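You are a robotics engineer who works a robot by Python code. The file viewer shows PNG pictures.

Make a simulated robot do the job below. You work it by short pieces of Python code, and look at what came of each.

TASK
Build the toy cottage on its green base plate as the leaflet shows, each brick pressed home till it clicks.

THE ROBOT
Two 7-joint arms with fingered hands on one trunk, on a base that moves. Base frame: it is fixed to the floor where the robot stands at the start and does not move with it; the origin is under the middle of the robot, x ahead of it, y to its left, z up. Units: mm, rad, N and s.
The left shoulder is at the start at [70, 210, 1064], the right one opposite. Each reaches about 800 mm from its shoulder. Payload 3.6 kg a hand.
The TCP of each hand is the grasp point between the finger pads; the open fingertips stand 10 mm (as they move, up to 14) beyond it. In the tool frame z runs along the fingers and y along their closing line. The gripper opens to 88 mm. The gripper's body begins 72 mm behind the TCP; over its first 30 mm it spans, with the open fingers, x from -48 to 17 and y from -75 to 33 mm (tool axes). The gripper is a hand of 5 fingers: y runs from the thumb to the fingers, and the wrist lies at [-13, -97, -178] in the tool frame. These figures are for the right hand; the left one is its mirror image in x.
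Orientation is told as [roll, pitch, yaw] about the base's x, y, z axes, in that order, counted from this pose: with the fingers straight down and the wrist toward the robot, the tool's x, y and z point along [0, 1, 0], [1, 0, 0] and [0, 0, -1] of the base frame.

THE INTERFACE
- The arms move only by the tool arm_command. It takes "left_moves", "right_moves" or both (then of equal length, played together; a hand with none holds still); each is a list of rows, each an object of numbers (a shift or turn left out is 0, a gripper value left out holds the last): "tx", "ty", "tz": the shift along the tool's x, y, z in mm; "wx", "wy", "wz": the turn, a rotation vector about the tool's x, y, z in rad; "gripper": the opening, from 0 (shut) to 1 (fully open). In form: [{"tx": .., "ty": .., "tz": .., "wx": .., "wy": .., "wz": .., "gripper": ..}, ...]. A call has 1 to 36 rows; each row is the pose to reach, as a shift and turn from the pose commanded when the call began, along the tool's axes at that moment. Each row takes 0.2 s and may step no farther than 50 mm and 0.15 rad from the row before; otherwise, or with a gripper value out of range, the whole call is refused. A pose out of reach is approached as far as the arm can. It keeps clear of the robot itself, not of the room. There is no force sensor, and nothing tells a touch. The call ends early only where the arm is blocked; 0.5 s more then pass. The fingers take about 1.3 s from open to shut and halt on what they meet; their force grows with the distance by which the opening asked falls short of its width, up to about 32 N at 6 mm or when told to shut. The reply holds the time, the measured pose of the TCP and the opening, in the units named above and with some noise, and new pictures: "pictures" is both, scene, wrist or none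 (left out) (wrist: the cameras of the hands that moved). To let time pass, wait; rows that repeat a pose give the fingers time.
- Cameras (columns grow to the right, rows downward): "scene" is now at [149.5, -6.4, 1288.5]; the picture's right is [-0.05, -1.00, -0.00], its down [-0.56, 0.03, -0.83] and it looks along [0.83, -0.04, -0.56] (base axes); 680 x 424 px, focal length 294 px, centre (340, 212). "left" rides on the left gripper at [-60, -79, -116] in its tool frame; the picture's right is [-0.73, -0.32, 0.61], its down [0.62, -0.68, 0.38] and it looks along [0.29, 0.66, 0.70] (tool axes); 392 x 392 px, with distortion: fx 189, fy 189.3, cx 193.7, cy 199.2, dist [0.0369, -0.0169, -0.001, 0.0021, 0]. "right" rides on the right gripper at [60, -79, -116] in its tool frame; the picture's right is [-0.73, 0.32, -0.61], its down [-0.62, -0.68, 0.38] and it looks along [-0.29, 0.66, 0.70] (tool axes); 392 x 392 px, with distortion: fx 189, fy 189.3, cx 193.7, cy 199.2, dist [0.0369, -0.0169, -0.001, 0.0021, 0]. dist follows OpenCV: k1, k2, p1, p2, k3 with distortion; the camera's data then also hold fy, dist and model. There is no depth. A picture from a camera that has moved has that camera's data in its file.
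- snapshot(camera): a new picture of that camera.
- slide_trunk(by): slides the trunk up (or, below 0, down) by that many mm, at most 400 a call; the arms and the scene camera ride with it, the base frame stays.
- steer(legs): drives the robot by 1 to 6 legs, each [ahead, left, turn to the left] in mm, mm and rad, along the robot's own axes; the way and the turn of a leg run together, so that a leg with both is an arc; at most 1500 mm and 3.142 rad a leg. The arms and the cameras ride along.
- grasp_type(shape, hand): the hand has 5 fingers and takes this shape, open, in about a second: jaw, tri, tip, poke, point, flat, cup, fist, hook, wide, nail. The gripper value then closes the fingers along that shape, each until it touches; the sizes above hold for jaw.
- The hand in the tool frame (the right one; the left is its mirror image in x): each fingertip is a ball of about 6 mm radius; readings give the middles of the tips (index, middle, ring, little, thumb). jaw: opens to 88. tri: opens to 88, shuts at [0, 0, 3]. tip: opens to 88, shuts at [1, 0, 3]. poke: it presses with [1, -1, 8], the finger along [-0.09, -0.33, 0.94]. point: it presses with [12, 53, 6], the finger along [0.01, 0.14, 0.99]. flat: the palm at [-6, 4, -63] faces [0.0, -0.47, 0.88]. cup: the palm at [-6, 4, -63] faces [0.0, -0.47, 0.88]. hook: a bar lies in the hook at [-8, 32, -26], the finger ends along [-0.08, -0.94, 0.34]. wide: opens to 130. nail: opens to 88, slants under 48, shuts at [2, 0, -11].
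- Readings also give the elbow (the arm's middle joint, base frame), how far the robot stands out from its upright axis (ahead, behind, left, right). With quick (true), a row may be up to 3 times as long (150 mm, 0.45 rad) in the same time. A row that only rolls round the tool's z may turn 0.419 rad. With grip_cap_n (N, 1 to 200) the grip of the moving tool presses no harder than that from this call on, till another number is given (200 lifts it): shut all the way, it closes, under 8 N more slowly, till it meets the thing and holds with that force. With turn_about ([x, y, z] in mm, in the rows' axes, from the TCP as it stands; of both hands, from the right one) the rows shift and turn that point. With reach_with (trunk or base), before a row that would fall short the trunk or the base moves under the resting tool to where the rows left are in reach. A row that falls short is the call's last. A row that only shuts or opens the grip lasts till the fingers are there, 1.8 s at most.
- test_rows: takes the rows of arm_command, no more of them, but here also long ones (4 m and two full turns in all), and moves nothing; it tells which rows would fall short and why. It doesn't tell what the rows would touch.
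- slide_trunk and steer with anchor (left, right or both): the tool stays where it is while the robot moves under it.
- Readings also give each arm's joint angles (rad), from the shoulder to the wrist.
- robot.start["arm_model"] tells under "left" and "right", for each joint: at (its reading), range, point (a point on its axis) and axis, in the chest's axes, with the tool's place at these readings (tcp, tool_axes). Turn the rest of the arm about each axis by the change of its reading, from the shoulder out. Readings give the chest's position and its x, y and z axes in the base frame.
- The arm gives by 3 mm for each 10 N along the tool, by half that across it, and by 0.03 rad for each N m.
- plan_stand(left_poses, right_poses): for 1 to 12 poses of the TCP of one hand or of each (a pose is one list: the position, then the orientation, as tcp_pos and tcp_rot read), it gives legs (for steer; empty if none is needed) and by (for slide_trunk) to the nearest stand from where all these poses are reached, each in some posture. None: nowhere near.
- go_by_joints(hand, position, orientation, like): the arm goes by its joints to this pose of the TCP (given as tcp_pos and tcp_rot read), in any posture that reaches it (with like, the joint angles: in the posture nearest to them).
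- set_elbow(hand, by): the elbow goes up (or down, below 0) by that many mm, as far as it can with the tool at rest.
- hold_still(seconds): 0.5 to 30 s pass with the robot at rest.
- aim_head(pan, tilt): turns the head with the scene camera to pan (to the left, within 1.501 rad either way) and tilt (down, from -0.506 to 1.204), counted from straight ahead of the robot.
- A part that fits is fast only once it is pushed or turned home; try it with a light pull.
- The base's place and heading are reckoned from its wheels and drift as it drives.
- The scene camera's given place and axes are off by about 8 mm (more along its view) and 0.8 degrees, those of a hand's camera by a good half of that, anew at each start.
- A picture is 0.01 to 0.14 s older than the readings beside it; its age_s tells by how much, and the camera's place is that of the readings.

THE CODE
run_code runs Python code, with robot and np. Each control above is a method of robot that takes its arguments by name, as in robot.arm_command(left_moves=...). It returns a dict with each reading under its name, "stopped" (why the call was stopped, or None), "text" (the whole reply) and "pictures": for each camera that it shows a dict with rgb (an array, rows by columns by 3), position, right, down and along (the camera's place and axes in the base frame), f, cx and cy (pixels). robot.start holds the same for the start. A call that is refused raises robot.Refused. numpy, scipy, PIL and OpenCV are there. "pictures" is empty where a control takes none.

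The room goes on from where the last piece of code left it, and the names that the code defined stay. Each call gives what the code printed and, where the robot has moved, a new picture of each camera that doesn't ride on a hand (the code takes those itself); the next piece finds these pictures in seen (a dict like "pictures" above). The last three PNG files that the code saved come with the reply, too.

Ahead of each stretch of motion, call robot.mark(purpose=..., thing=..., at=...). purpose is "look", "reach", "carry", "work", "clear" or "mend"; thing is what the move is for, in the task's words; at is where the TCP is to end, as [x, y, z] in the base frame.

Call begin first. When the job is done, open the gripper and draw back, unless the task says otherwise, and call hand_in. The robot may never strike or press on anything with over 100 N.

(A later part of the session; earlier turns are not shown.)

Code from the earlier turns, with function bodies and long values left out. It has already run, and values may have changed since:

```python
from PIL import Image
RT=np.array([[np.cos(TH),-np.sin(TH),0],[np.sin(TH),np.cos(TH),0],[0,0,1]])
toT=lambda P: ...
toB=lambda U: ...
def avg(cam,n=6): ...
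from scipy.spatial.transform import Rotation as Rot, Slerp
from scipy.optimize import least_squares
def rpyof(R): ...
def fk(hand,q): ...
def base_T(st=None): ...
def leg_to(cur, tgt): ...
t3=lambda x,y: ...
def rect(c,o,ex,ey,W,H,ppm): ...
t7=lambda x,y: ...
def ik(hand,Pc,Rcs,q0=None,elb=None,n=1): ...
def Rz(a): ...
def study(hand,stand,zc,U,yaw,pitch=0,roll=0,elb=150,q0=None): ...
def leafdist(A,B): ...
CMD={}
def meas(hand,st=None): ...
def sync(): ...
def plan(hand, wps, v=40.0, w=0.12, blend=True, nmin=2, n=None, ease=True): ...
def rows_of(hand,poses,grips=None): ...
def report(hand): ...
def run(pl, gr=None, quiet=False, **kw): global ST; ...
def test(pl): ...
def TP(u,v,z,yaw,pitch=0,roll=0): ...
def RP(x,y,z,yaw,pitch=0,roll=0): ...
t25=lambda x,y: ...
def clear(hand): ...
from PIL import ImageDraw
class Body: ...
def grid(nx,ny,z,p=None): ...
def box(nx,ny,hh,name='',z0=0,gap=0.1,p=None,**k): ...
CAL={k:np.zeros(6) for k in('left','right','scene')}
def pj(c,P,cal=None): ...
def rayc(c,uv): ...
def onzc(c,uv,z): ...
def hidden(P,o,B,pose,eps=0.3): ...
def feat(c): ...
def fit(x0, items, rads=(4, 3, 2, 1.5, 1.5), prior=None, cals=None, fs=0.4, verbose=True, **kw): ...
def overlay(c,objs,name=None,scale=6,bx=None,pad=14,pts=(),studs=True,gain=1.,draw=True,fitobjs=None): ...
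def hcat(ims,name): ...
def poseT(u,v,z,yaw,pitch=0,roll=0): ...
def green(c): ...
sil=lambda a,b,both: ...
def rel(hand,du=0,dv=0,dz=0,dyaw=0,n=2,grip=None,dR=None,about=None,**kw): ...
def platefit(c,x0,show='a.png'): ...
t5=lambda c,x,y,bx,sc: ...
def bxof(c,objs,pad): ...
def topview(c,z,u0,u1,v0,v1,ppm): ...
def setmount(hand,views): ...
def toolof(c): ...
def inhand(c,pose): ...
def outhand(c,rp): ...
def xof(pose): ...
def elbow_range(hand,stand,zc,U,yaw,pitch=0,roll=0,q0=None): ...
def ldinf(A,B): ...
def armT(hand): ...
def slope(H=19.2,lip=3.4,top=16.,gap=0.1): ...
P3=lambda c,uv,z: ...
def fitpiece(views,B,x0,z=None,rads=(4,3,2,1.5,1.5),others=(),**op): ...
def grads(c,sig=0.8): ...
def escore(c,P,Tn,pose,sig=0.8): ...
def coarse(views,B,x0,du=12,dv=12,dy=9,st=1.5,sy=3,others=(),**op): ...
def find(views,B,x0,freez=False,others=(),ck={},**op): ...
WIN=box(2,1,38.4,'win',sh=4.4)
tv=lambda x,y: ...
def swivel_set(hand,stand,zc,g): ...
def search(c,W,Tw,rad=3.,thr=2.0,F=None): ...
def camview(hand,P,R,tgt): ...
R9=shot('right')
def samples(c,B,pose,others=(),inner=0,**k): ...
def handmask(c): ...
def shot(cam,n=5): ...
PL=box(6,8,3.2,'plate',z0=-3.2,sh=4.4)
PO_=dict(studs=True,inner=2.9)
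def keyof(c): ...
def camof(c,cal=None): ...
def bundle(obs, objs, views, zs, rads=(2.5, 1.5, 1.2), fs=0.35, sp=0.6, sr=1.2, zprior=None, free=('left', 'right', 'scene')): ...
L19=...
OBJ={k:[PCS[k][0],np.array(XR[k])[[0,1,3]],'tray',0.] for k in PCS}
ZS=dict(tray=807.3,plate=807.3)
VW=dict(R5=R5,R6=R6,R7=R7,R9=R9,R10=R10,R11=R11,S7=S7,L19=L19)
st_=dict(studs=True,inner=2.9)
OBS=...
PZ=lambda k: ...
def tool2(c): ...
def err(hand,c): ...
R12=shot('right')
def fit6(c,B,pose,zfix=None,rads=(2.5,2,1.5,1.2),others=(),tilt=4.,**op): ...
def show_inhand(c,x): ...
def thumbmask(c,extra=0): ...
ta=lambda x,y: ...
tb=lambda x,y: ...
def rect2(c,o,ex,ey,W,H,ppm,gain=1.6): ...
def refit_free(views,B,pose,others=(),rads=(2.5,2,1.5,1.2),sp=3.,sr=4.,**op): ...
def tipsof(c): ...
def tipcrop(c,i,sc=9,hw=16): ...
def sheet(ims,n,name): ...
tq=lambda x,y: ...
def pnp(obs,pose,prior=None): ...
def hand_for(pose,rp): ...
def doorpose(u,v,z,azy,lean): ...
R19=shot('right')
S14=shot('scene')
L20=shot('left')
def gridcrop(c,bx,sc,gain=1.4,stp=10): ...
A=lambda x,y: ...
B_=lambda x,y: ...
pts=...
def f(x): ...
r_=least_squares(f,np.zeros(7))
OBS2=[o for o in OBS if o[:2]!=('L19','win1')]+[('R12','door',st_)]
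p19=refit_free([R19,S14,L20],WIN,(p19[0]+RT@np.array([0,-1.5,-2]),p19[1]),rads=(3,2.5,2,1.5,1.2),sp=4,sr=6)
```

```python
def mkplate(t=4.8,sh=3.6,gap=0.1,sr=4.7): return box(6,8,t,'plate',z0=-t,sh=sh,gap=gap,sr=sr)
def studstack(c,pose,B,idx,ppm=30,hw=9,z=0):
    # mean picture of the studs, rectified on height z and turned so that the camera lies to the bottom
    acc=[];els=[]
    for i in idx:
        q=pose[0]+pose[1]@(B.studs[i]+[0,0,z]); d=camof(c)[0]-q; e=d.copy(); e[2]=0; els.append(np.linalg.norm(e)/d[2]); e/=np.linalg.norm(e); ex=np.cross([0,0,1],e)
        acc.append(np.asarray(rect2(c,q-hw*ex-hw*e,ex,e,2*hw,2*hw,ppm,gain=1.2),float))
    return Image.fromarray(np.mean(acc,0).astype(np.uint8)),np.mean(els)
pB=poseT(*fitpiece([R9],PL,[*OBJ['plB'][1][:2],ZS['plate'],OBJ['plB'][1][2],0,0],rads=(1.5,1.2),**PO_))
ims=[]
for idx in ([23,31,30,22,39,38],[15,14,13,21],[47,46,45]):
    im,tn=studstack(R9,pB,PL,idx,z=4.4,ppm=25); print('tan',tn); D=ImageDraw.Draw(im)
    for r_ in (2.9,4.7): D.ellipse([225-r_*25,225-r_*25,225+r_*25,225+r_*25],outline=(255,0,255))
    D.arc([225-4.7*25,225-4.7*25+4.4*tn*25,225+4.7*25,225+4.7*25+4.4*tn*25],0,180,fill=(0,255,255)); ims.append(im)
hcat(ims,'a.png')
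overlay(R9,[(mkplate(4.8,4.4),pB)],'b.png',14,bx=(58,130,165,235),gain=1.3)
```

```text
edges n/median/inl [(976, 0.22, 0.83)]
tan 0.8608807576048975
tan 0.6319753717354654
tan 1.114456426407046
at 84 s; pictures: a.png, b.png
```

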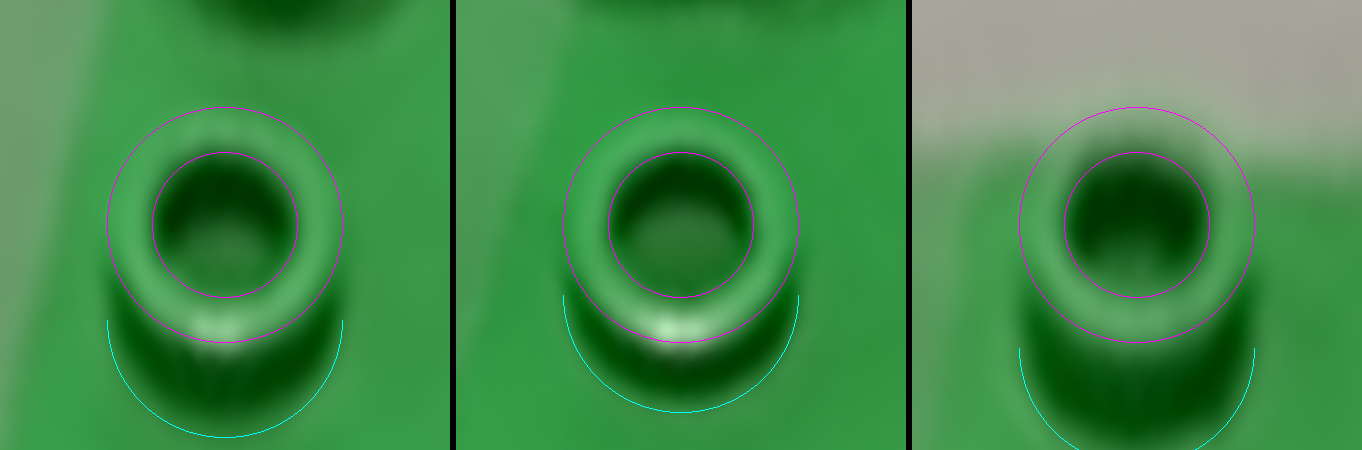

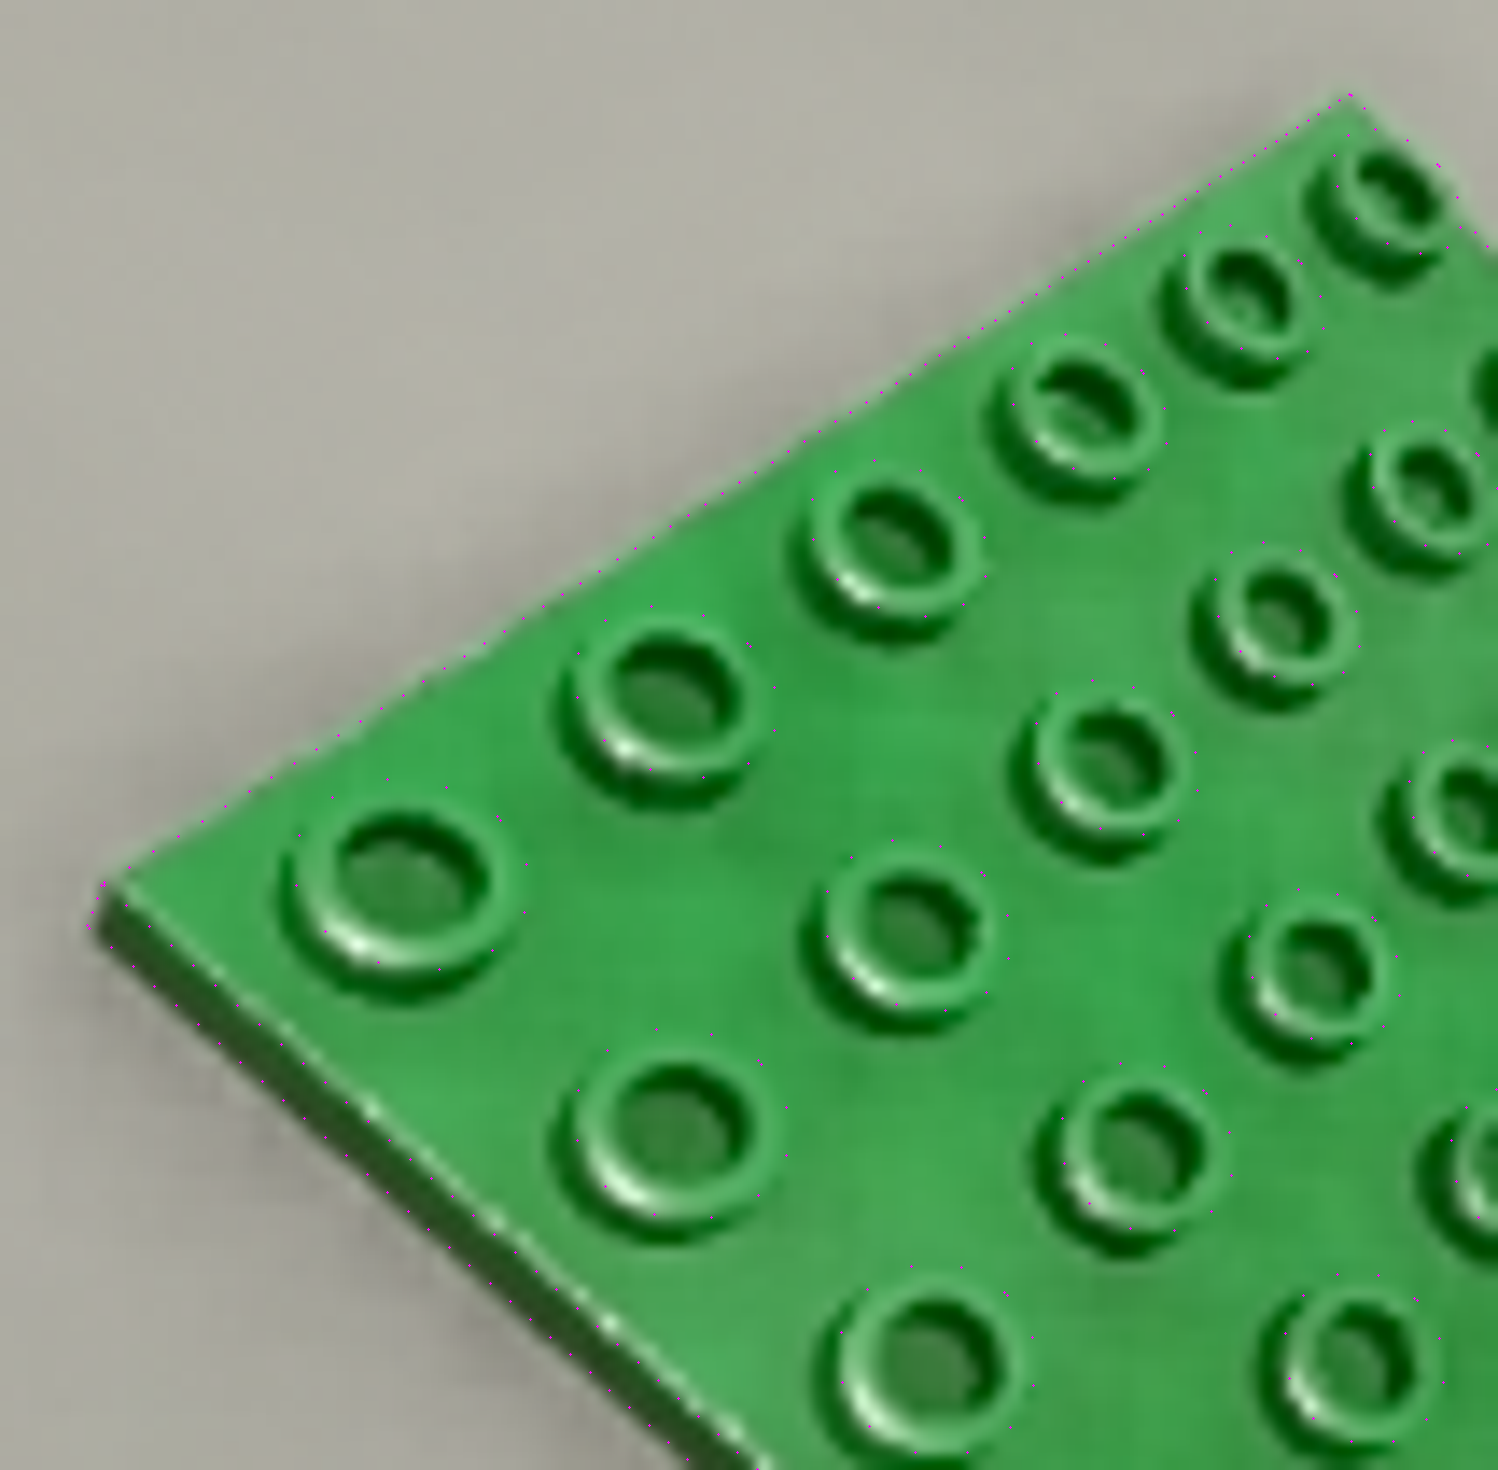

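```python
SH=3.5; GP=0.3
PL=mkplate(4.8,SH,GP); WIN=box(2,1,38.4,'win',sh=SH,gap=GP); P34=box(4,3,6.4,'p34',sh=SH,gap=GP); B22=box(2,2,19.2,'2x2',sh=SH,gap=GP); B26=box(6,2,19.2,'2x6',sh=SH,gap=GP); SLP=slope(lip=6.0,gap=GP); SLP.sh=SH
for k in OBJ:
    OBJ[k][0]={'plate':PL,'win':WIN,'plate34':P34,'p34':P34,'2x2':B22,'2x6':B26,'slope':SLP}[OBJ[k][0].name]
def objpose(o,p,Z): return poseT(*p) if len(p)==6 else poseT(p[0],p[1],Z[o[2]]+o[3],p[2])
PZ=lambda k:(OBJ[k][0],objpose(OBJ[k],OBJ[k][1],ZS))
def bundle(obs,objs,views,zs,rads=(1.5,1.2),fs=0.35,sp=0.6,sr=1.2,extra=None,quiet=False):
    cams=sorted({c.get('hand','scene') for c in views.values()}); on=sorted({o[1] for o in obs}); vn=list(views); zn=list(zs)
    v0=[(CAL[k]-CAL[c.get('hand','scene')]) if k in CAL else np.zeros(6) for k,c in views.items()]
    for k,c in views.items(): c['key']=k
    x=np.r_[np.concatenate([CAL[k] for k in cams]),np.concatenate(v0),np.concatenate([objs[k][1] for k in on]),[zs[k] for k in zn]]
    io=6*len(cams)+6*len(vn)+np.r_[0,np.cumsum([len(objs[k][1]) for k in on])]
    def un(x):
        i=6*len(cams); C={k:x[6*j:6*j+6] for j,k in enumerate(cams)}; V={k:x[i+6*j:i+6*j+6] for j,k in enumerate(vn)}
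        O_={k:x[io[j]:io[j+1]] for j,k in enumerate(on)}; Z=dict(zip(zn,x[io[-1]:]))
        return C,V,O_,Z,{k:objpose(objs[k],O_[k],Z) for k in on}
    for rad in rads:
        C,V,O_,Z,Ps=un(x)
        for k,c in views.items(): CAL[k]=C[c.get('hand','scene')]+V[k]
        ms=[]
        for v,o,op in obs:
            op=dict(op); oth=[(objs[k][0],Ps[k]) for k in op.pop('hide',())]
            c=views[v]; P,Tn=samples(c,objs[o][0],Ps[o],oth,**op)
            if len(P)<3: continue
            q,nm,w=search(c,P@Ps[o][1].T+Ps[o][0],Tn@Ps[o][1].T,rad); ms.append((v,o,P,q,nm,w*min(1,120/len(P))*3.75))
        cache={}
        def res(x,split=False):
            C,V,O_,Z,Ps=un(x); out=[]
            for j,(v,o,P,q,nm,w) in enumerate(ms):
                c=views[v]; cal=C[c.get('hand','scene')]+V[v]; ky=(cal.tobytes(),Ps[o][0].tobytes(),Ps[o][1].tobytes())
                if not split and j in cache and cache[j][0]==ky: out.append(cache[j][1]); continue
                e=((pj(c,P@Ps[o][1].T+Ps[o][0],cal)-q)*nm).sum(1)
                out.append((v,o,round(float(np.median(np.abs(e[w>0]))),2)) if split else np.sqrt(w)*fs*np.sign(e)*np.sqrt(np.log1p((e/fs)**2)))
                if not split: cache[j]=(ky,out[-1])
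            if split: return out
            pr=[V[k]/np.r_[[sp]*3,[sr]*3] for k in vn]+[C[k]/(np.r_[[6.]*3,[12.]*3] if k=='scene' else np.r_[[3.]*3,[7.]*3]) for k in cams]
            if extra: pr.append(np.array(extra(C,Z)))
            return np.concatenate(out+pr)
        r_=least_squares(res,x,max_nfev=8); x=r_.x
    C,V,O_,Z,Ps=un(x); CAL.update({k:v.copy() for k,v in C.items()})
    for k,c in views.items(): CAL[k]=C[c.get('hand','scene')]+V[k]
    sd=np.sqrt(np.diag(np.linalg.pinv(r_.jac.T@r_.jac)))
    for j,k in enumerate(cams): print(k,C[k],'sd',sd[6*j:6*j+6])
    print({k:V[k][:3].round(1).tolist() for k in vn}); print({k:round(v,2) for k,v in Z.items()}); print([e for e in res(x,True) if e[2]>0.24])
    for k in on: objs[k][1]=O_[k].copy()
    zs.update(Z)
ZS['plate']+=0.7
OBJ['doorH']=[WIN,xof(p19),None,0]; VW.update(R19=R19,S14=S14,L20=L20)
for k in ('R19','S14','L20'): VW[k].pop('key',None)
CAL['S14']=CAL['S7'].copy(); CAL['L20']=CAL['L19'].copy(); CAL['R19']=CAL['right']+[-1,-1.5,0,0,0,0]
OBS3=OBS2+[('R19','doorH',st_),('S14','doorH',{}),('L20','doorH',{}),('L19','win1',dict(use=lambda a,b,both:max(a[0],b[0])>0 or max(a[2],b[2])>1)),('S14','plC',{}),('L20','plC',{})]
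# the index ball appears 1.2 mm lower in the picture than with a camera shift of 2.7
tipprior=lambda C,Z:[(C['right'][1]-1.5)/0.6,(C['right'][0]+0.5)/0.6]
bundle(OBS3,OBJ,VW,ZS,rads=(2.5,2,1.5,1.2),extra=tipprior)
print(OBJ['doorH'][1],OBJ['plC'][1]); p19=PZ('doorH')[1]
hcat([overlay(c,[(WIN,p19)],None,480,gain=1.7,pad=pd) for c,pd in ((R19,10),(S14,8),(L20,8))],'a.png')
overlay(L19,[PZ(k) for k in ('plC','win1','grey','white','s3')],'b.png',6,gain=1.4,pad=6)
```

```text
left [ 0.3  -1.07 -1.46  2.95  3.82  6.53] sd [0.86 0.98 1.02 1.67 1.62 1.71]
right [-0.87  2.03  0.74 -5.7   2.05 -8.68] sd [0.47 0.48 0.76 1.49 1.52 1.44]
scene [-2.28 -2.49  5.21 -3.22 -7.44  9.28] sd [1.41 1.57 1.02 2.23 1.97 1.53]
{'R5': [0.4, -0.1, -0.0], 'R6': [0.3, 0.0, 1.0], 'R7': [0.6, 0.0, -0.7], 'R9': [-0.2, 0.1, 0.2], 'R10': [-0.3, 1.2, -0.5], 'R11': [-0.4, 0.7, -0.1], 'S7': [-0.1, -0.1, -0.3], 'L19': [0.6, -0.2, -0.4], 'R12': [-0.5, -0.3, 0.2], 'R19': [-0.3, -1.0, -0.0], 'S14': [0.0, 0.0, 0.3], 'L20': [-0.5, 0.1, 0.4]}
{'tray': np.float64(806.06), 'plate': np.float64(806.45)}
[('R7', 'plA', 0.25), ('R9', 'plB', 0.29), ('R10', 'plC', 0.28), ('R5', 'plA', 0.39), ('L19', 'plC', 0.37), ('R6', 's3', 0.27), ('R5', 'grey', 0.26), ('R5', 'white', 0.27), ('S7', 's3', 0.25), ('S7', 'grey', 0.25), ('S7', 'pl1', 0.26), ('R19', 'doorH', 0.5), ('L20', 'plC', 0.27)]
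[ 279.8  -497.63  819.41  -77.33   -9.3    -4.43] [ 125.72 -518.55   13.7 ]
at 84 s; pictures: a.png, b.png
```

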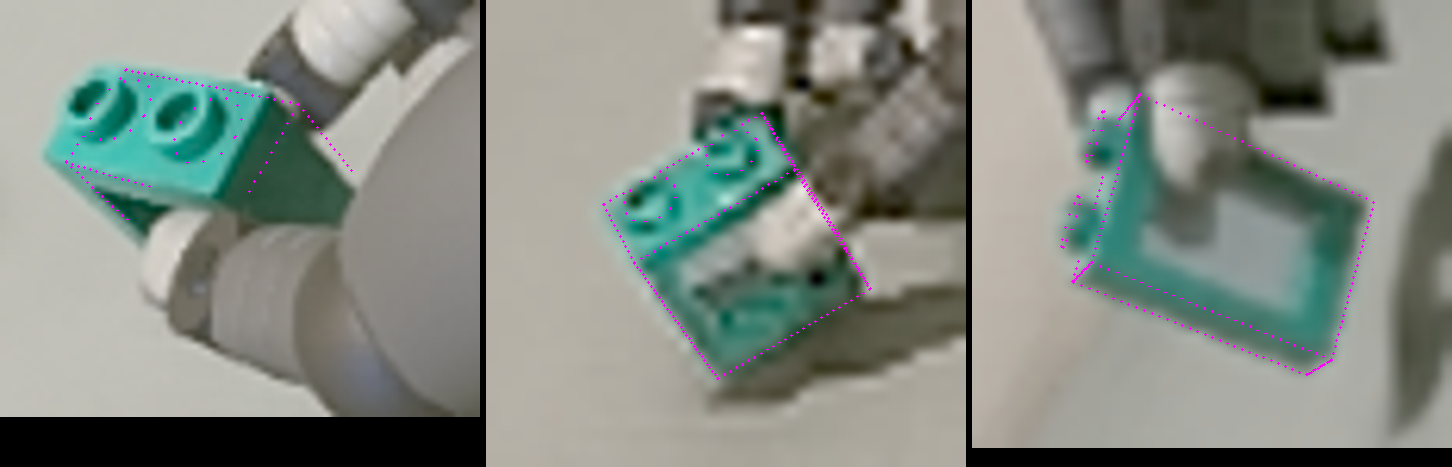

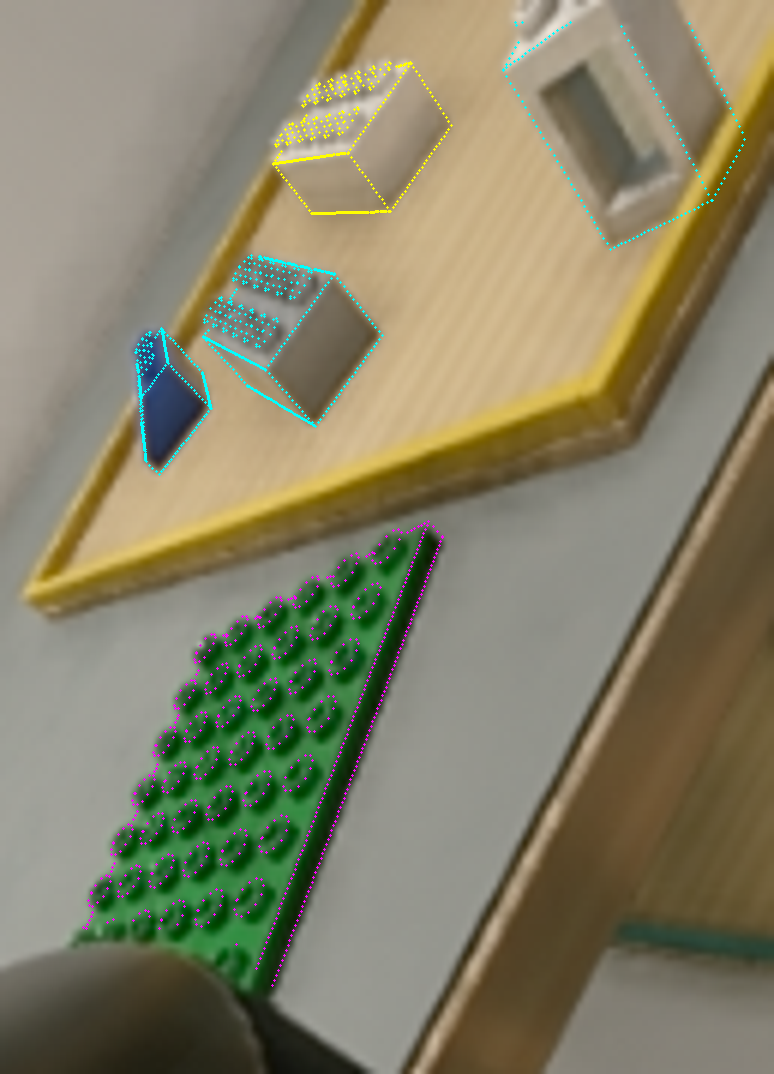

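```python
pr19=refit_free([R19],WIN,(p19[0]+RT@np.array([0,2.7,0]),p19[1]),sp=2,sr=6,**st_); print(xof(pr19))
x=xof(p19); xr=xof(pr19); cur=poseT(*x[:3],(x[3]+xr[3])/2,(x[4]+xr[4])/2,(x[5]+xr[5])/2)
tgt=poseT(x[0],x[1],0,xof(cur)[3],-5,0); low=(WIN.V@tgt[1].T)[:,2].min(); tgt=(np.r_[tgt[0][:2],801.6-low-0.3],tgt[1])
def carry_to(hand,cur,tgt):
    D=tgt[1]@cur[1].T; P,R=CMD[hand]; return tgt[0]+D@(P-cur[0]),D@R
Ph,Rh=carry_to('right',cur,tgt); print(toT(Ph),toT(Ph+Rh@[-42,20,-60]))
run({'right':plan('right',[(Ph+[0,0,5],Rh),(Ph,Rh)],n=5)})
R20=shot('right'); R20['m2']=thumbmask(R20,1); R20['mask']=R20['m2']; S15=shot('scene'); L21=shot('left'); S15['key']='S14'; L21['key']='L20'
hcat([overlay(c,[(WIN,tgt)],None,480,gain=1.7,pad=pd) for c,pd in ((R20,14),(S15,10),(L21,14))],'a.png')
```

```text
edges n/median/inl [(106, 0.17, 0.88)]
shift [-0.56  0.21  2.83] turn [-0.08 -0.33  2.94]
[ 279.23 -494.72  822.24  -74.44   -9.46   -4.12]
[ 277.74 -503.24  832.08] [ 326.51 -559.65  817.82]
right T [ 278.93 -504.35  831.  ] rpy [64.06  9.11 26.75] meas-cmd [ 1.19 -1.11 -1.08] [ 0.06  0.26 -0.15] open 13.9 elbowT [  28. -818. 1006.] q [ 0.7   0.55 -0.96  1.12  2.07 -0.8  -0.06] stopped None
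at 86 s; pictures: scene, a.png
```

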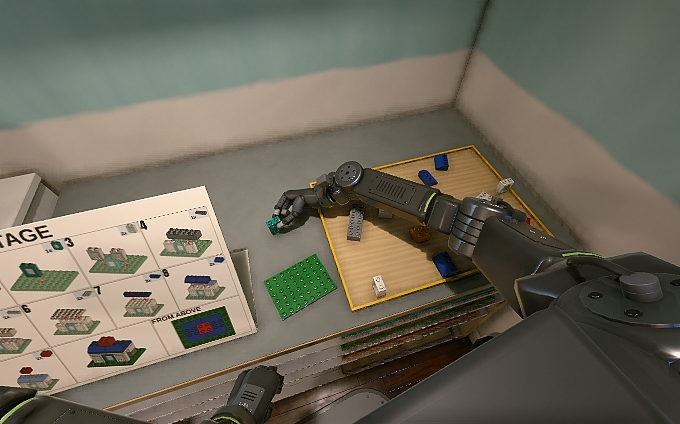

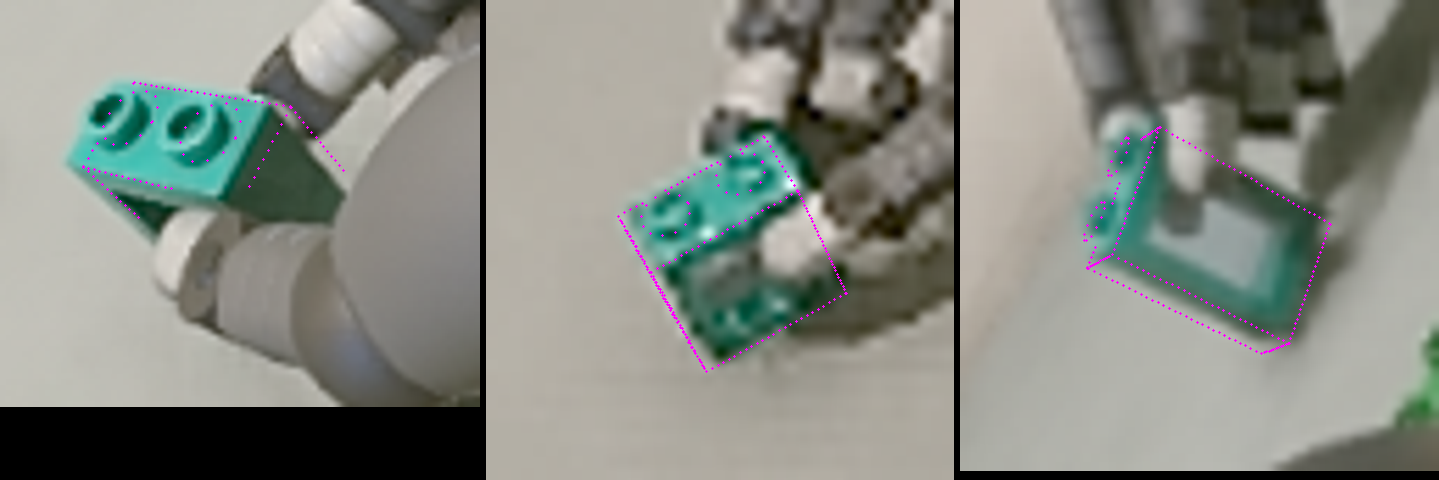

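```python
P,R=CMD['right']; P2=P+[0,0,-2.2]
run({'right':[(P2,R)]*5},{'right':[None,None,0.22,0.33,0.48]})
R21=shot('right'); S16=shot('scene'); L22=shot('left'); S16['key']='S14'; L22['key']='L20'
xd=find([S16,L22],WIN,[280,-499,801.6,-76],ck=dict(du=6,dv=6,dy=9,st=1,sy=3)); print(xd)
hcat([overlay(c,[(WIN,poseT(*xd))],None,480,gain=1.7,pad=pd) for c,pd in ((R21,24),(S16,10),(L22,14))],'a.png')
```

```text
right T [ 279.2 -503.5  828.3] rpy [64.06  9.11 26.75] meas-cmd [ 1.45 -0.26 -1.58] [ 0.06  0.26 -0.15] open 40.1 elbowT [  30. -818. 1003.] q [ 0.7   0.54 -0.96  1.11  2.07 -0.8  -0.07] stopped None
edges n/median/inl [(119, 0.11, 0.87), (111, 0.29, 0.62)]
[ 280.52 -497.19  801.6   -64.39]
at 88 s; pictures: scene, a.png
```

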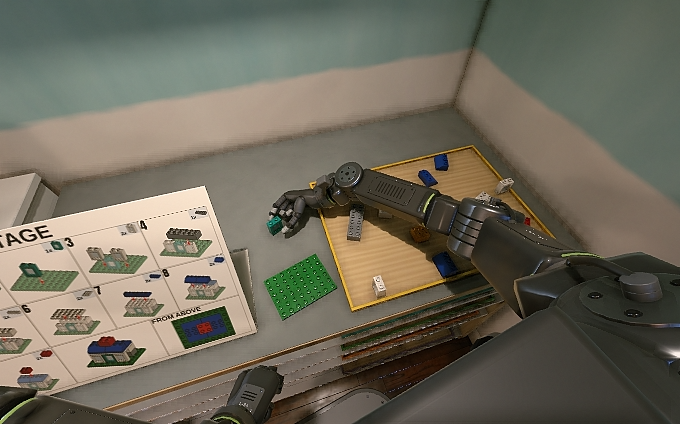

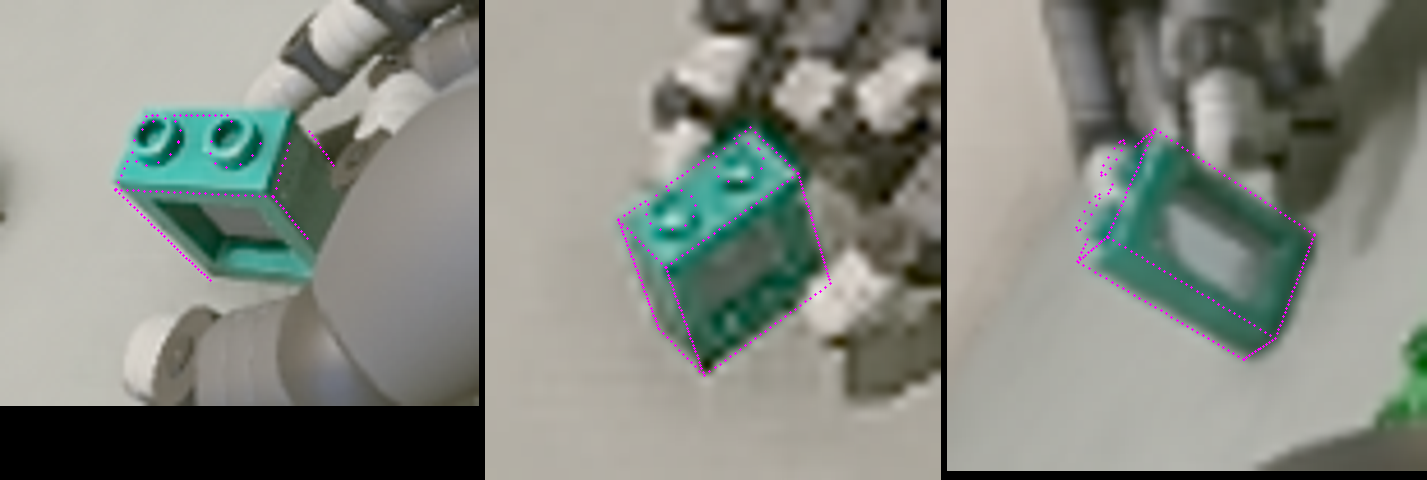

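```python
P,R=CMD['right']; hov=TP(280,-497,872,25)
ps=plan('right',[(P+RT@np.array([2,-10,38]),R),hov],v=25,w=0.13)
t_=test({'right':ps+[TP(280,-497,838,25)]})
robot.mark(purpose='reach',thing='door',at=toB([280,-497,840]).tolist())
run({'right':ps}); ST=robot.grasp_type(shape='tri',hand='right')
R22=shot('right'); S17=shot('scene'); L23=shot('left'); S17['key']='S14'; L23['key']='L20'
print(err('right',R22))
print(find([R22],WIN,[280,-497,801.6,-65],ck=dict(du=5,dv=5,dy=4,st=1,sy=2),**st_))
print(find([R22],WIN,[280,-497,801.6,-65],freez=True,ck=dict(du=5,dv=5,dy=4,st=1,sy=2),**st_))
print(fitpiece([S17,L23],WIN,xd,rads=(2,1.5,1.2)))
xd=fitpiece([R22,S17,L23],WIN,xd,rads=(3,2,1.5,1.2)); print(xd)
hcat([overlay(c,[(WIN,poseT(*xd))],None,480,gain=1.7,pad=pd) for c,pd in ((R22,10),(S17,8),(L23,8))],'a.png')
```

```text
every row is in reach
right fingertips at the last pose, as now bent (base frame): [[916.0, -288.0, 833.0], [911.0, -318.0, 877.0], [923.0, -326.0, 883.0], [931.0, -330.0, 889.0], [896.0, -339.0, 834.0]]
right T [ 280.2  -496.97  870.7 ] rpy [ 0.    0.   24.97] meas-cmd [ 0.2   0.03 -1.3 ] [ 0.    0.   -0.03] open 40.0 elbowT [  86. -817. 1092.] q [ 1.13  0.58 -1.49  1.72  0.64 -1.07  1.01] stopped None
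[-0.66  0.75 -0.63]
edges n/median/inl [(175, 0.17, 0.88)]
[ 281.04 -496.45  801.6   -65.31]
edges n/median/inl [(174, 0.13, 0.89)]
[ 281.9  -496.6   800.1   -65.56]
edges n/median/inl [(119, 0.14, 0.81), (109, 0.11, 0.98)]
[ 281.7  -497.36  799.09  -65.57]
edges n/median/inl [(121, 0.14, 0.91), (118, 0.23, 0.86), (106, 0.36, 0.96)]
[ 282.42 -496.82  798.97  -65.68]
at 93 s; pictures: scene, a.png
```

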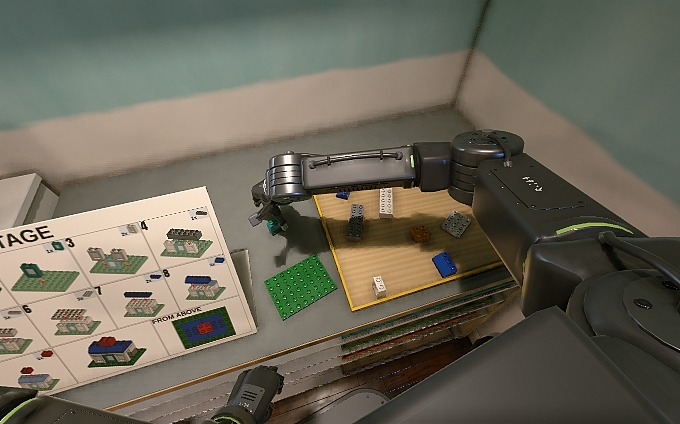

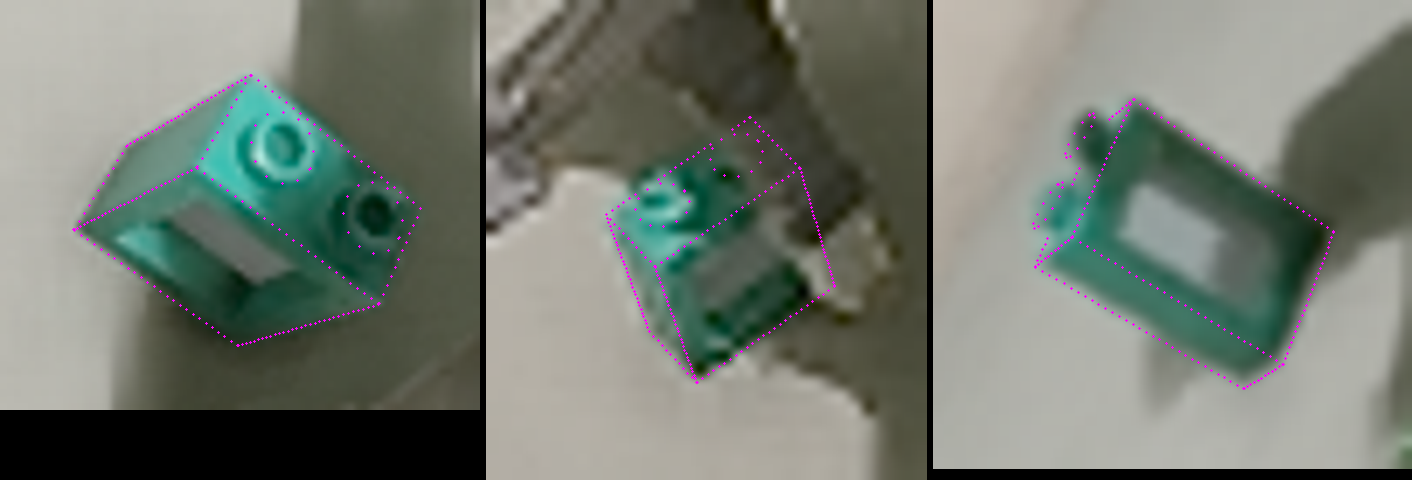

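```python
xd=np.array([282,-496.8,799.6,-65.5])
run({'right':plan('right',[TP(282.3,-497.3,850,24.5),TP(282.3,-497.3,838.7,24.5)],v=12)},{'right':0.32})
def look3():
    r_=shot('right'); r_['m2']=thumbmask(r_,1); s_=shot('scene'); l_=shot('left'); s_['key']=SK; l_['key']=LK; return r_,s_,l_
SK,LK='S14','L20'
R23,S18,L24=look3(); print(err('right',R23),ST['right_fingertips'])
x=find([R23],WIN,xd,freez=True,ck=dict(du=3,dv=3,dy=2,st=1,sy=2),**st_); print(x,inhand(R23,poseT(*x))[0],inhand(R23,poseT(*xd))[0])
tp=[(p,r_) for (p,_),r_ in zip(tipsof(R23),(6,6,6,6,7))]; tp=[tp[0],tp[1],tp[4]]
hcat([overlay(c,[(WIN,poseT(*xd))],None,720,gain=1.8,pad=pd,pts=tp) for c,pd in ((R23,22),(L24,10))],'a.png')
```

```text
right T [ 281.47 -496.66  838.4 ] rpy [ 0.11  0.06 24.51] meas-cmd [-0.83  0.64 -0.3 ] [0.08 0.1  0.01] open 30.4 elbowT [  83. -811. 1074.] q [ 1.07  0.56 -1.5   1.66  0.58 -1.01  1.02] stopped None
[-1.32  0.19 -0.03] [[7.0, 19.2, 3.0], [-6.9, 20.3, 3.9], [-20.7, -5.6, -46.6], [-29.5, -7.1, -53.0], [-0.1, -20.2, 2.3]]
edges n/median/inl [(120, 0.13, 0.88)]
[ 280.71 -496.58  801.28  -65.4 ] [ 0.76  0.62 37.66] [ 0.02  1.71 39.35]
at 94 s; pictures: scene, a.png
```

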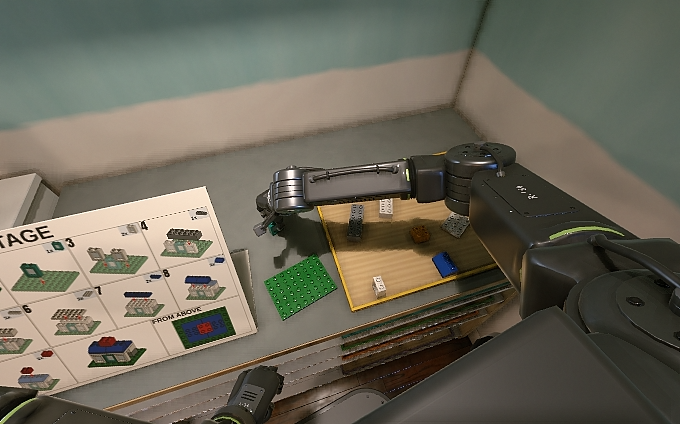

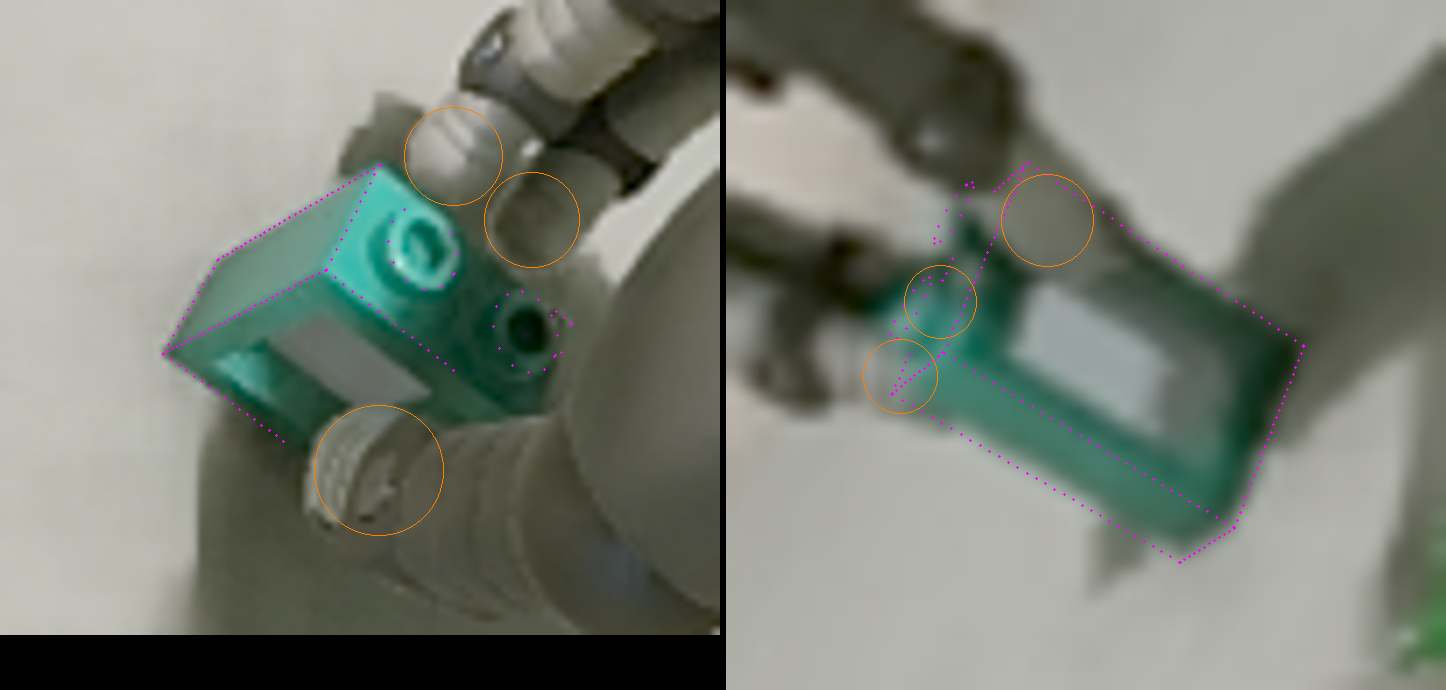

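```python
La=avg('left',16); La.update(hand='left',key=LK)
bx=bxof(L24,[(WIN,poseT(*xd))],12); print(bx)
def upright(c,center,hw,hh,ppm,gain=1.8):
    d=center-camof(c)[0]; d[2]=0; d/=np.linalg.norm(d); ex=np.cross(d,[0,0,1.])
    return rect2(c,center-hw*ex+[0,0,hh],ex,np.array([0,0,-1.]),2*hw,2*hh,ppm,gain),ex
ctr=tipsof(R23)[4][0]
ims=[]
for c in (L23,La):
    im,ex=upright(c,ctr.copy(),35,35,10); D=ImageDraw.Draw(im); D.ellipse([280,280,420,420],outline=(255,128,0))
    for k in range(-30,31,5): D.line([0,350+10*k,12,350+10*k],fill=(255,0,0))
    ims.append(im)
hcat(ims,'a.png'); print(toT(ctr))
```

```text
(66, 111, 118, 161)
[ 262.15 -506.04  836.65]
at 94 s; pictures: a.png
```

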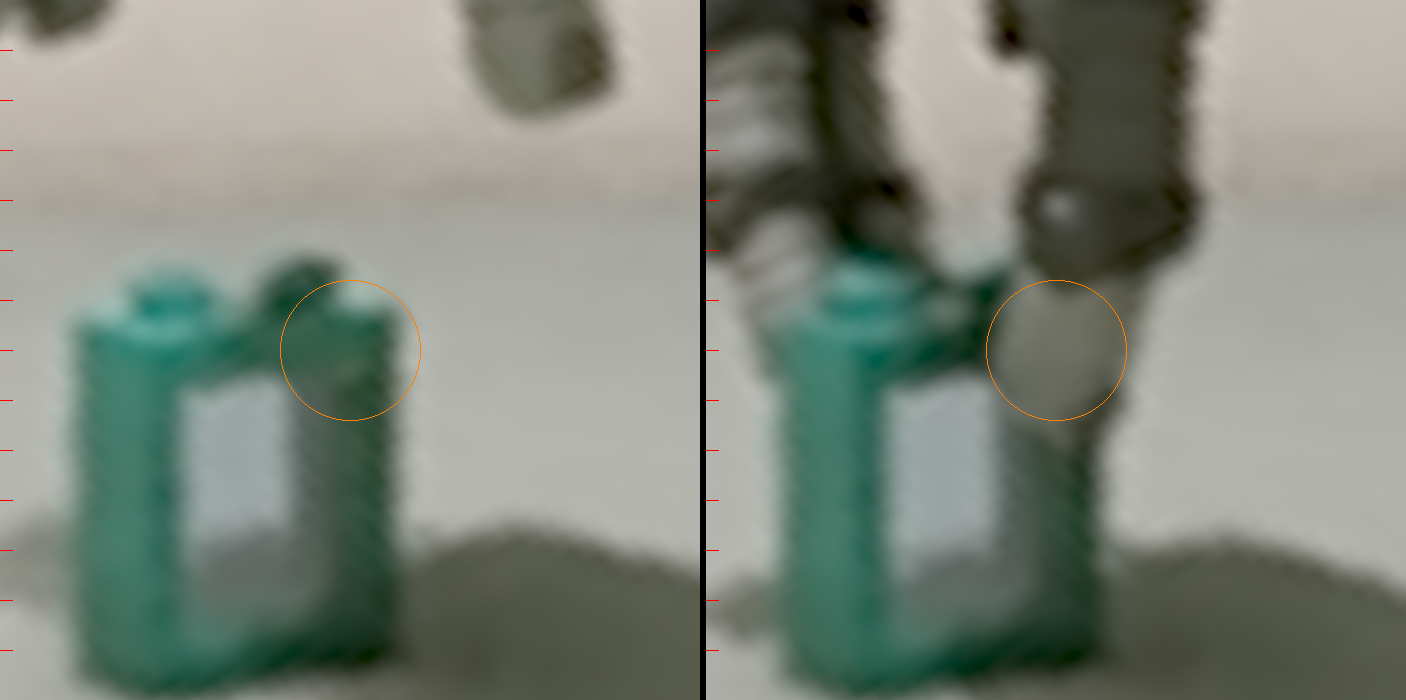

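```python
P,R=CMD['right']; P2=P+R@np.array([0.5,0.5,-0.7])
run({'right':[(P2,R)]*3},{'right':[None,0.22,0.145]},grip_cap_n=8)
R24,S19,L25=look3(); print(err('right',R24),ST['right_fingertips'])
R24['mask']=R24['m2']
p24=refit_free([R24],WIN,poseT(*x),sp=1.5,**st_); print(xof(p24),inhand(R24,p24)[0])
hcat([overlay(c,[(WIN,p24)],None,720,gain=1.8,pad=pd) for c,pd in ((R24,16),(L25,10))],'a.png')
```

```text
right T [ 282.45 -496.36  838.6 ] rpy [ 0.11  0.06 24.51] meas-cmd [-0.09  0.28 -0.8 ] [0.08 0.1  0.01] open 14.8 elbowT [  83. -812. 1074.] q [ 1.07  0.56 -1.5   1.66  0.58 -1.01  1.02] stopped None
[-0.02  0.31 -0.72] [[7.9, 11.3, 2.9], [-6.9, 11.8, 3.0], [-21.5, -5.6, -51.3], [-30.4, -7.0, -56.3], [0.9, -12.4, 2.3]]
edges n/median/inl [(121, 0.12, 0.88)]
shift [-0.71  0.06 -0.34] turn [-1.06  2.3  -0.94]
[ 280.   -496.52  800.94  -66.33   -0.03   -2.54] [ 0.78 -2.51 37.82]
at 96 s; pictures: scene, a.png
```

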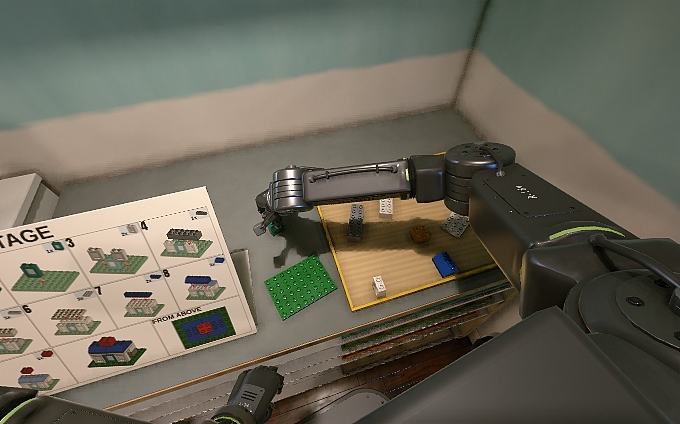

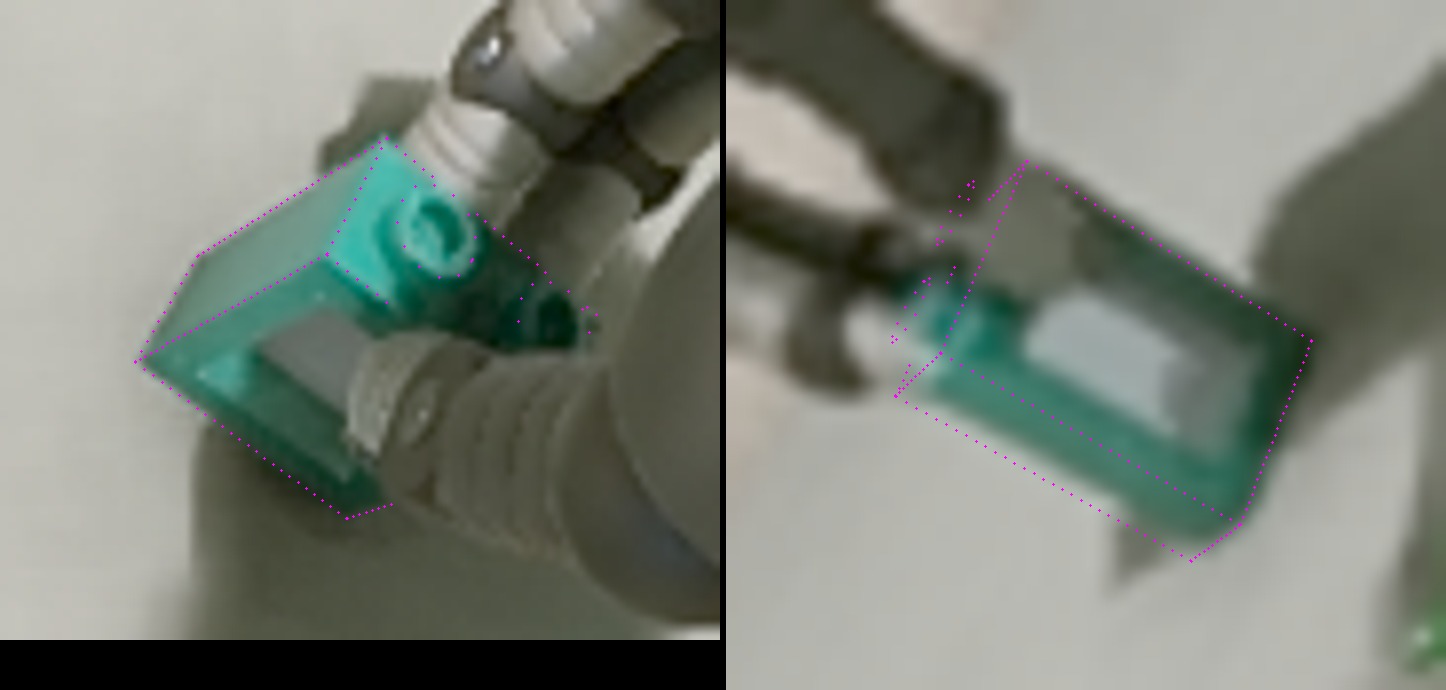

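```python
rp=inhand(R24,p24)
PP=PZ('plC')[1]            # plate pose
BUILT=[]                   # (body, pose in the plate's frame, name)
def slot(x,y,z,yaw): return np.array([x,y,z],float),Rz(np.radians(yaw))
def comp(a,b): return a[0]+a[1]@b[0],a[1]@b[1]
def inv(a): return -a[1].T@a[0],a[1].T
def relx(p,ref):
    t,R=comp(inv(ref),p); e=Rot.from_matrix(R).as_euler('xyz',degrees=True); return np.r_[t,e[2],e[1],e[0]]
def slot_err(piece,pp,sl):
    # shift in plate axes, and turn about plate x, y, z
    t,R=comp(inv(pp),piece); return t-sl[0],Rot.from_matrix(R@sl[1].T).as_rotvec(degrees=True)
def fit_struct(c,pp,held=(),rads=(2.5,1.8,1.2),wide=False,skip=()):
    mk=lambda x:(pp[0]+x[:3],Rot.from_rotvec(x[3:],degrees=True).as_matrix()@pp[1]); hand=c.get('hand')=='right'
    def items(x):
        p=mk(x); bs=[(B,comp(p,sl)) for B,sl,n_ in BUILT if n_ not in skip]; op=dict(st_) if hand else {}
        out=[(c,PL,p,bs+list(held),op)]
        for i,(B,q) in enumerate(bs): out.append((c,B,q,[b for j,b in enumerate(bs) if j!=i]+list(held),op))
        return out
    x0=np.zeros(6)
    if wide:
        sm=[(samples(c,B,q,oth,step=3,**op),comp(inv(pp),q)) for _,B,q,oth,op in items(x0)]
        P=np.concatenate([s_[0]@l[1].T+l[0] for s_,l in sm]); Tn=np.concatenate([s_[1]@l[1].T for s_,l in sm]); best=-1
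        for yw in np.arange(-wide[1],wide[1]+.1,1.5):
            for a_ in np.arange(-wide[0],wide[0]+.1,1.):
                for b_ in np.arange(-wide[0],wide[0]+.1,1.):
                    xx=np.array([a_,b_,0,0,0,yw]); sc=escore(c,P,Tn,mk(xx))
                    if sc>best: best,x0=sc,xx
    x=fit(x0,items,rads=rads,prior=lambda x:0.35*x/np.array([5,5,1.,0.25,0.25,3]),verbose=False); return mk(x)
def fit_held(c,B,rp,others=(),sd=0.6,rads=(2.5,1.8,1.2,1.2),sr=3.,**op):
    p0=outhand(c,rp); ray_=p0[0]+p0[1]@B.V.mean(0)-camof(c)[0]; ray_/=np.linalg.norm(ray_); cen=B.V.mean(0)
    def mk(x):
        R=Rot.from_rotvec(x[3:],degrees=True).as_matrix()@p0[1]; return p0[0]+p0[1]@cen+x[:3]-R@cen,R
    o=dict(st_,mask=c['m2']); o.update(op)
    x=fit(np.zeros(6),lambda x:[(c,B,mk(x),others,o)],rads=rads,prior=lambda x:0.35*np.r_[x[:3]/3,x[:3]@ray_/sd,x[3:]/sr])
    print('in-hand change',x[:3]@toolof(c)[1],x[3:]@toolof(c)[1]); return mk(x)
def measure(B,sl,wide=(3,0),show=True,side=True,**op):
    global PP,rp,HP,VR,VS,VL
    VR,VS,VL=look3(); bs=[(b,comp(PP,s_)) for b,s_,_ in BUILT]
    HP=fit_held(VR,B,rp,others=bs,**op); rp=inhand(VR,HP); PP=fit_struct(VR,PP,[(B,HP)],wide=wide)
    e,w=slot_err(HP,PP,sl); print('plate',xof(PP),'| arm',err('right',VR)); print('PIECE-SLOT shift',e,'turn',w)
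    if show:
        objs=[(B,HP),(PL,PP)]+[(b,comp(PP,s_)) for b,s_,_ in BUILT]; c=dict(VR); c['mask']=VR['m2']
        ims=[overlay(c,objs,None,760,gain=1.6,pad=20,fitobjs=objs[:1])]
        if side: ims.append(overlay(VL,objs,None,680,gain=1.6,pad=14,fitobjs=objs[:1],draw=False))
        hcat(ims,'a.png')
    return e,w
def goal(sl,dz,cur=None):
    tg=comp(PP,(sl[0]+[0,0,dz],sl[1])); return carry_to('right',cur or HP,tg)
slD=slot(-24,0,0,-90)
Ph,Rh=hand_for(comp(PP,(slD[0]+[0,0,9],slD[1])),rp); print(toT(Ph),np.degrees(rpyof(RT.T@Rh)))
P,R=CMD['right']
ps=plan('right',[(P+[0,0,28],R),(Ph+[0,0,18],Rh),(Ph,Rh)],v=30,w=0.06)
t_=test({'right':ps+[(Ph-[0,0,12],Rh)]})
if 'every row is in reach' in t_['text']:
    robot.mark(purpose='carry',thing='door',at=(Ph-[0,0,9]).tolist())
    run({'right':ps}); measure(WIN,slD)
```

```text
[ 103.38 -524.88  853.34] [ 0.14 -2.6  14.62]
every row is in reach
right fingertips at the last pose, as now bent (base frame): [[798.0, -441.0, 837.0], [810.0, -449.0, 837.0], [812.0, -474.0, 890.0], [819.0, -479.0, 895.0], [791.0, -465.0, 837.0]]
right T [  99.95 -523.91  852.3 ] rpy [ 0.11 -2.52 14.66] meas-cmd [-3.43  0.97 -1.04] [-0.04  0.08  0.04] open 15.9 elbowT [ 118. -796. 1163.] q [ 1.48  0.5  -2.24  2.33  0.32 -1.42  2.07] stopped None
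edges n/median/inl [(123, 0.12, 0.91)]
in-hand change [0.21 0.08 0.1 ] [-0.2   1.64 -1.13]
plate [ 124.86 -518.58  806.03   13.61   -0.06   -0.06] | arm [-3.86  0.56 -1.51]
PIECE-SLOT shift [-3.15  1.73  7.38] turn [ 1.73 -0.14  1.37]
at 98 s; pictures: scene, a.png
```

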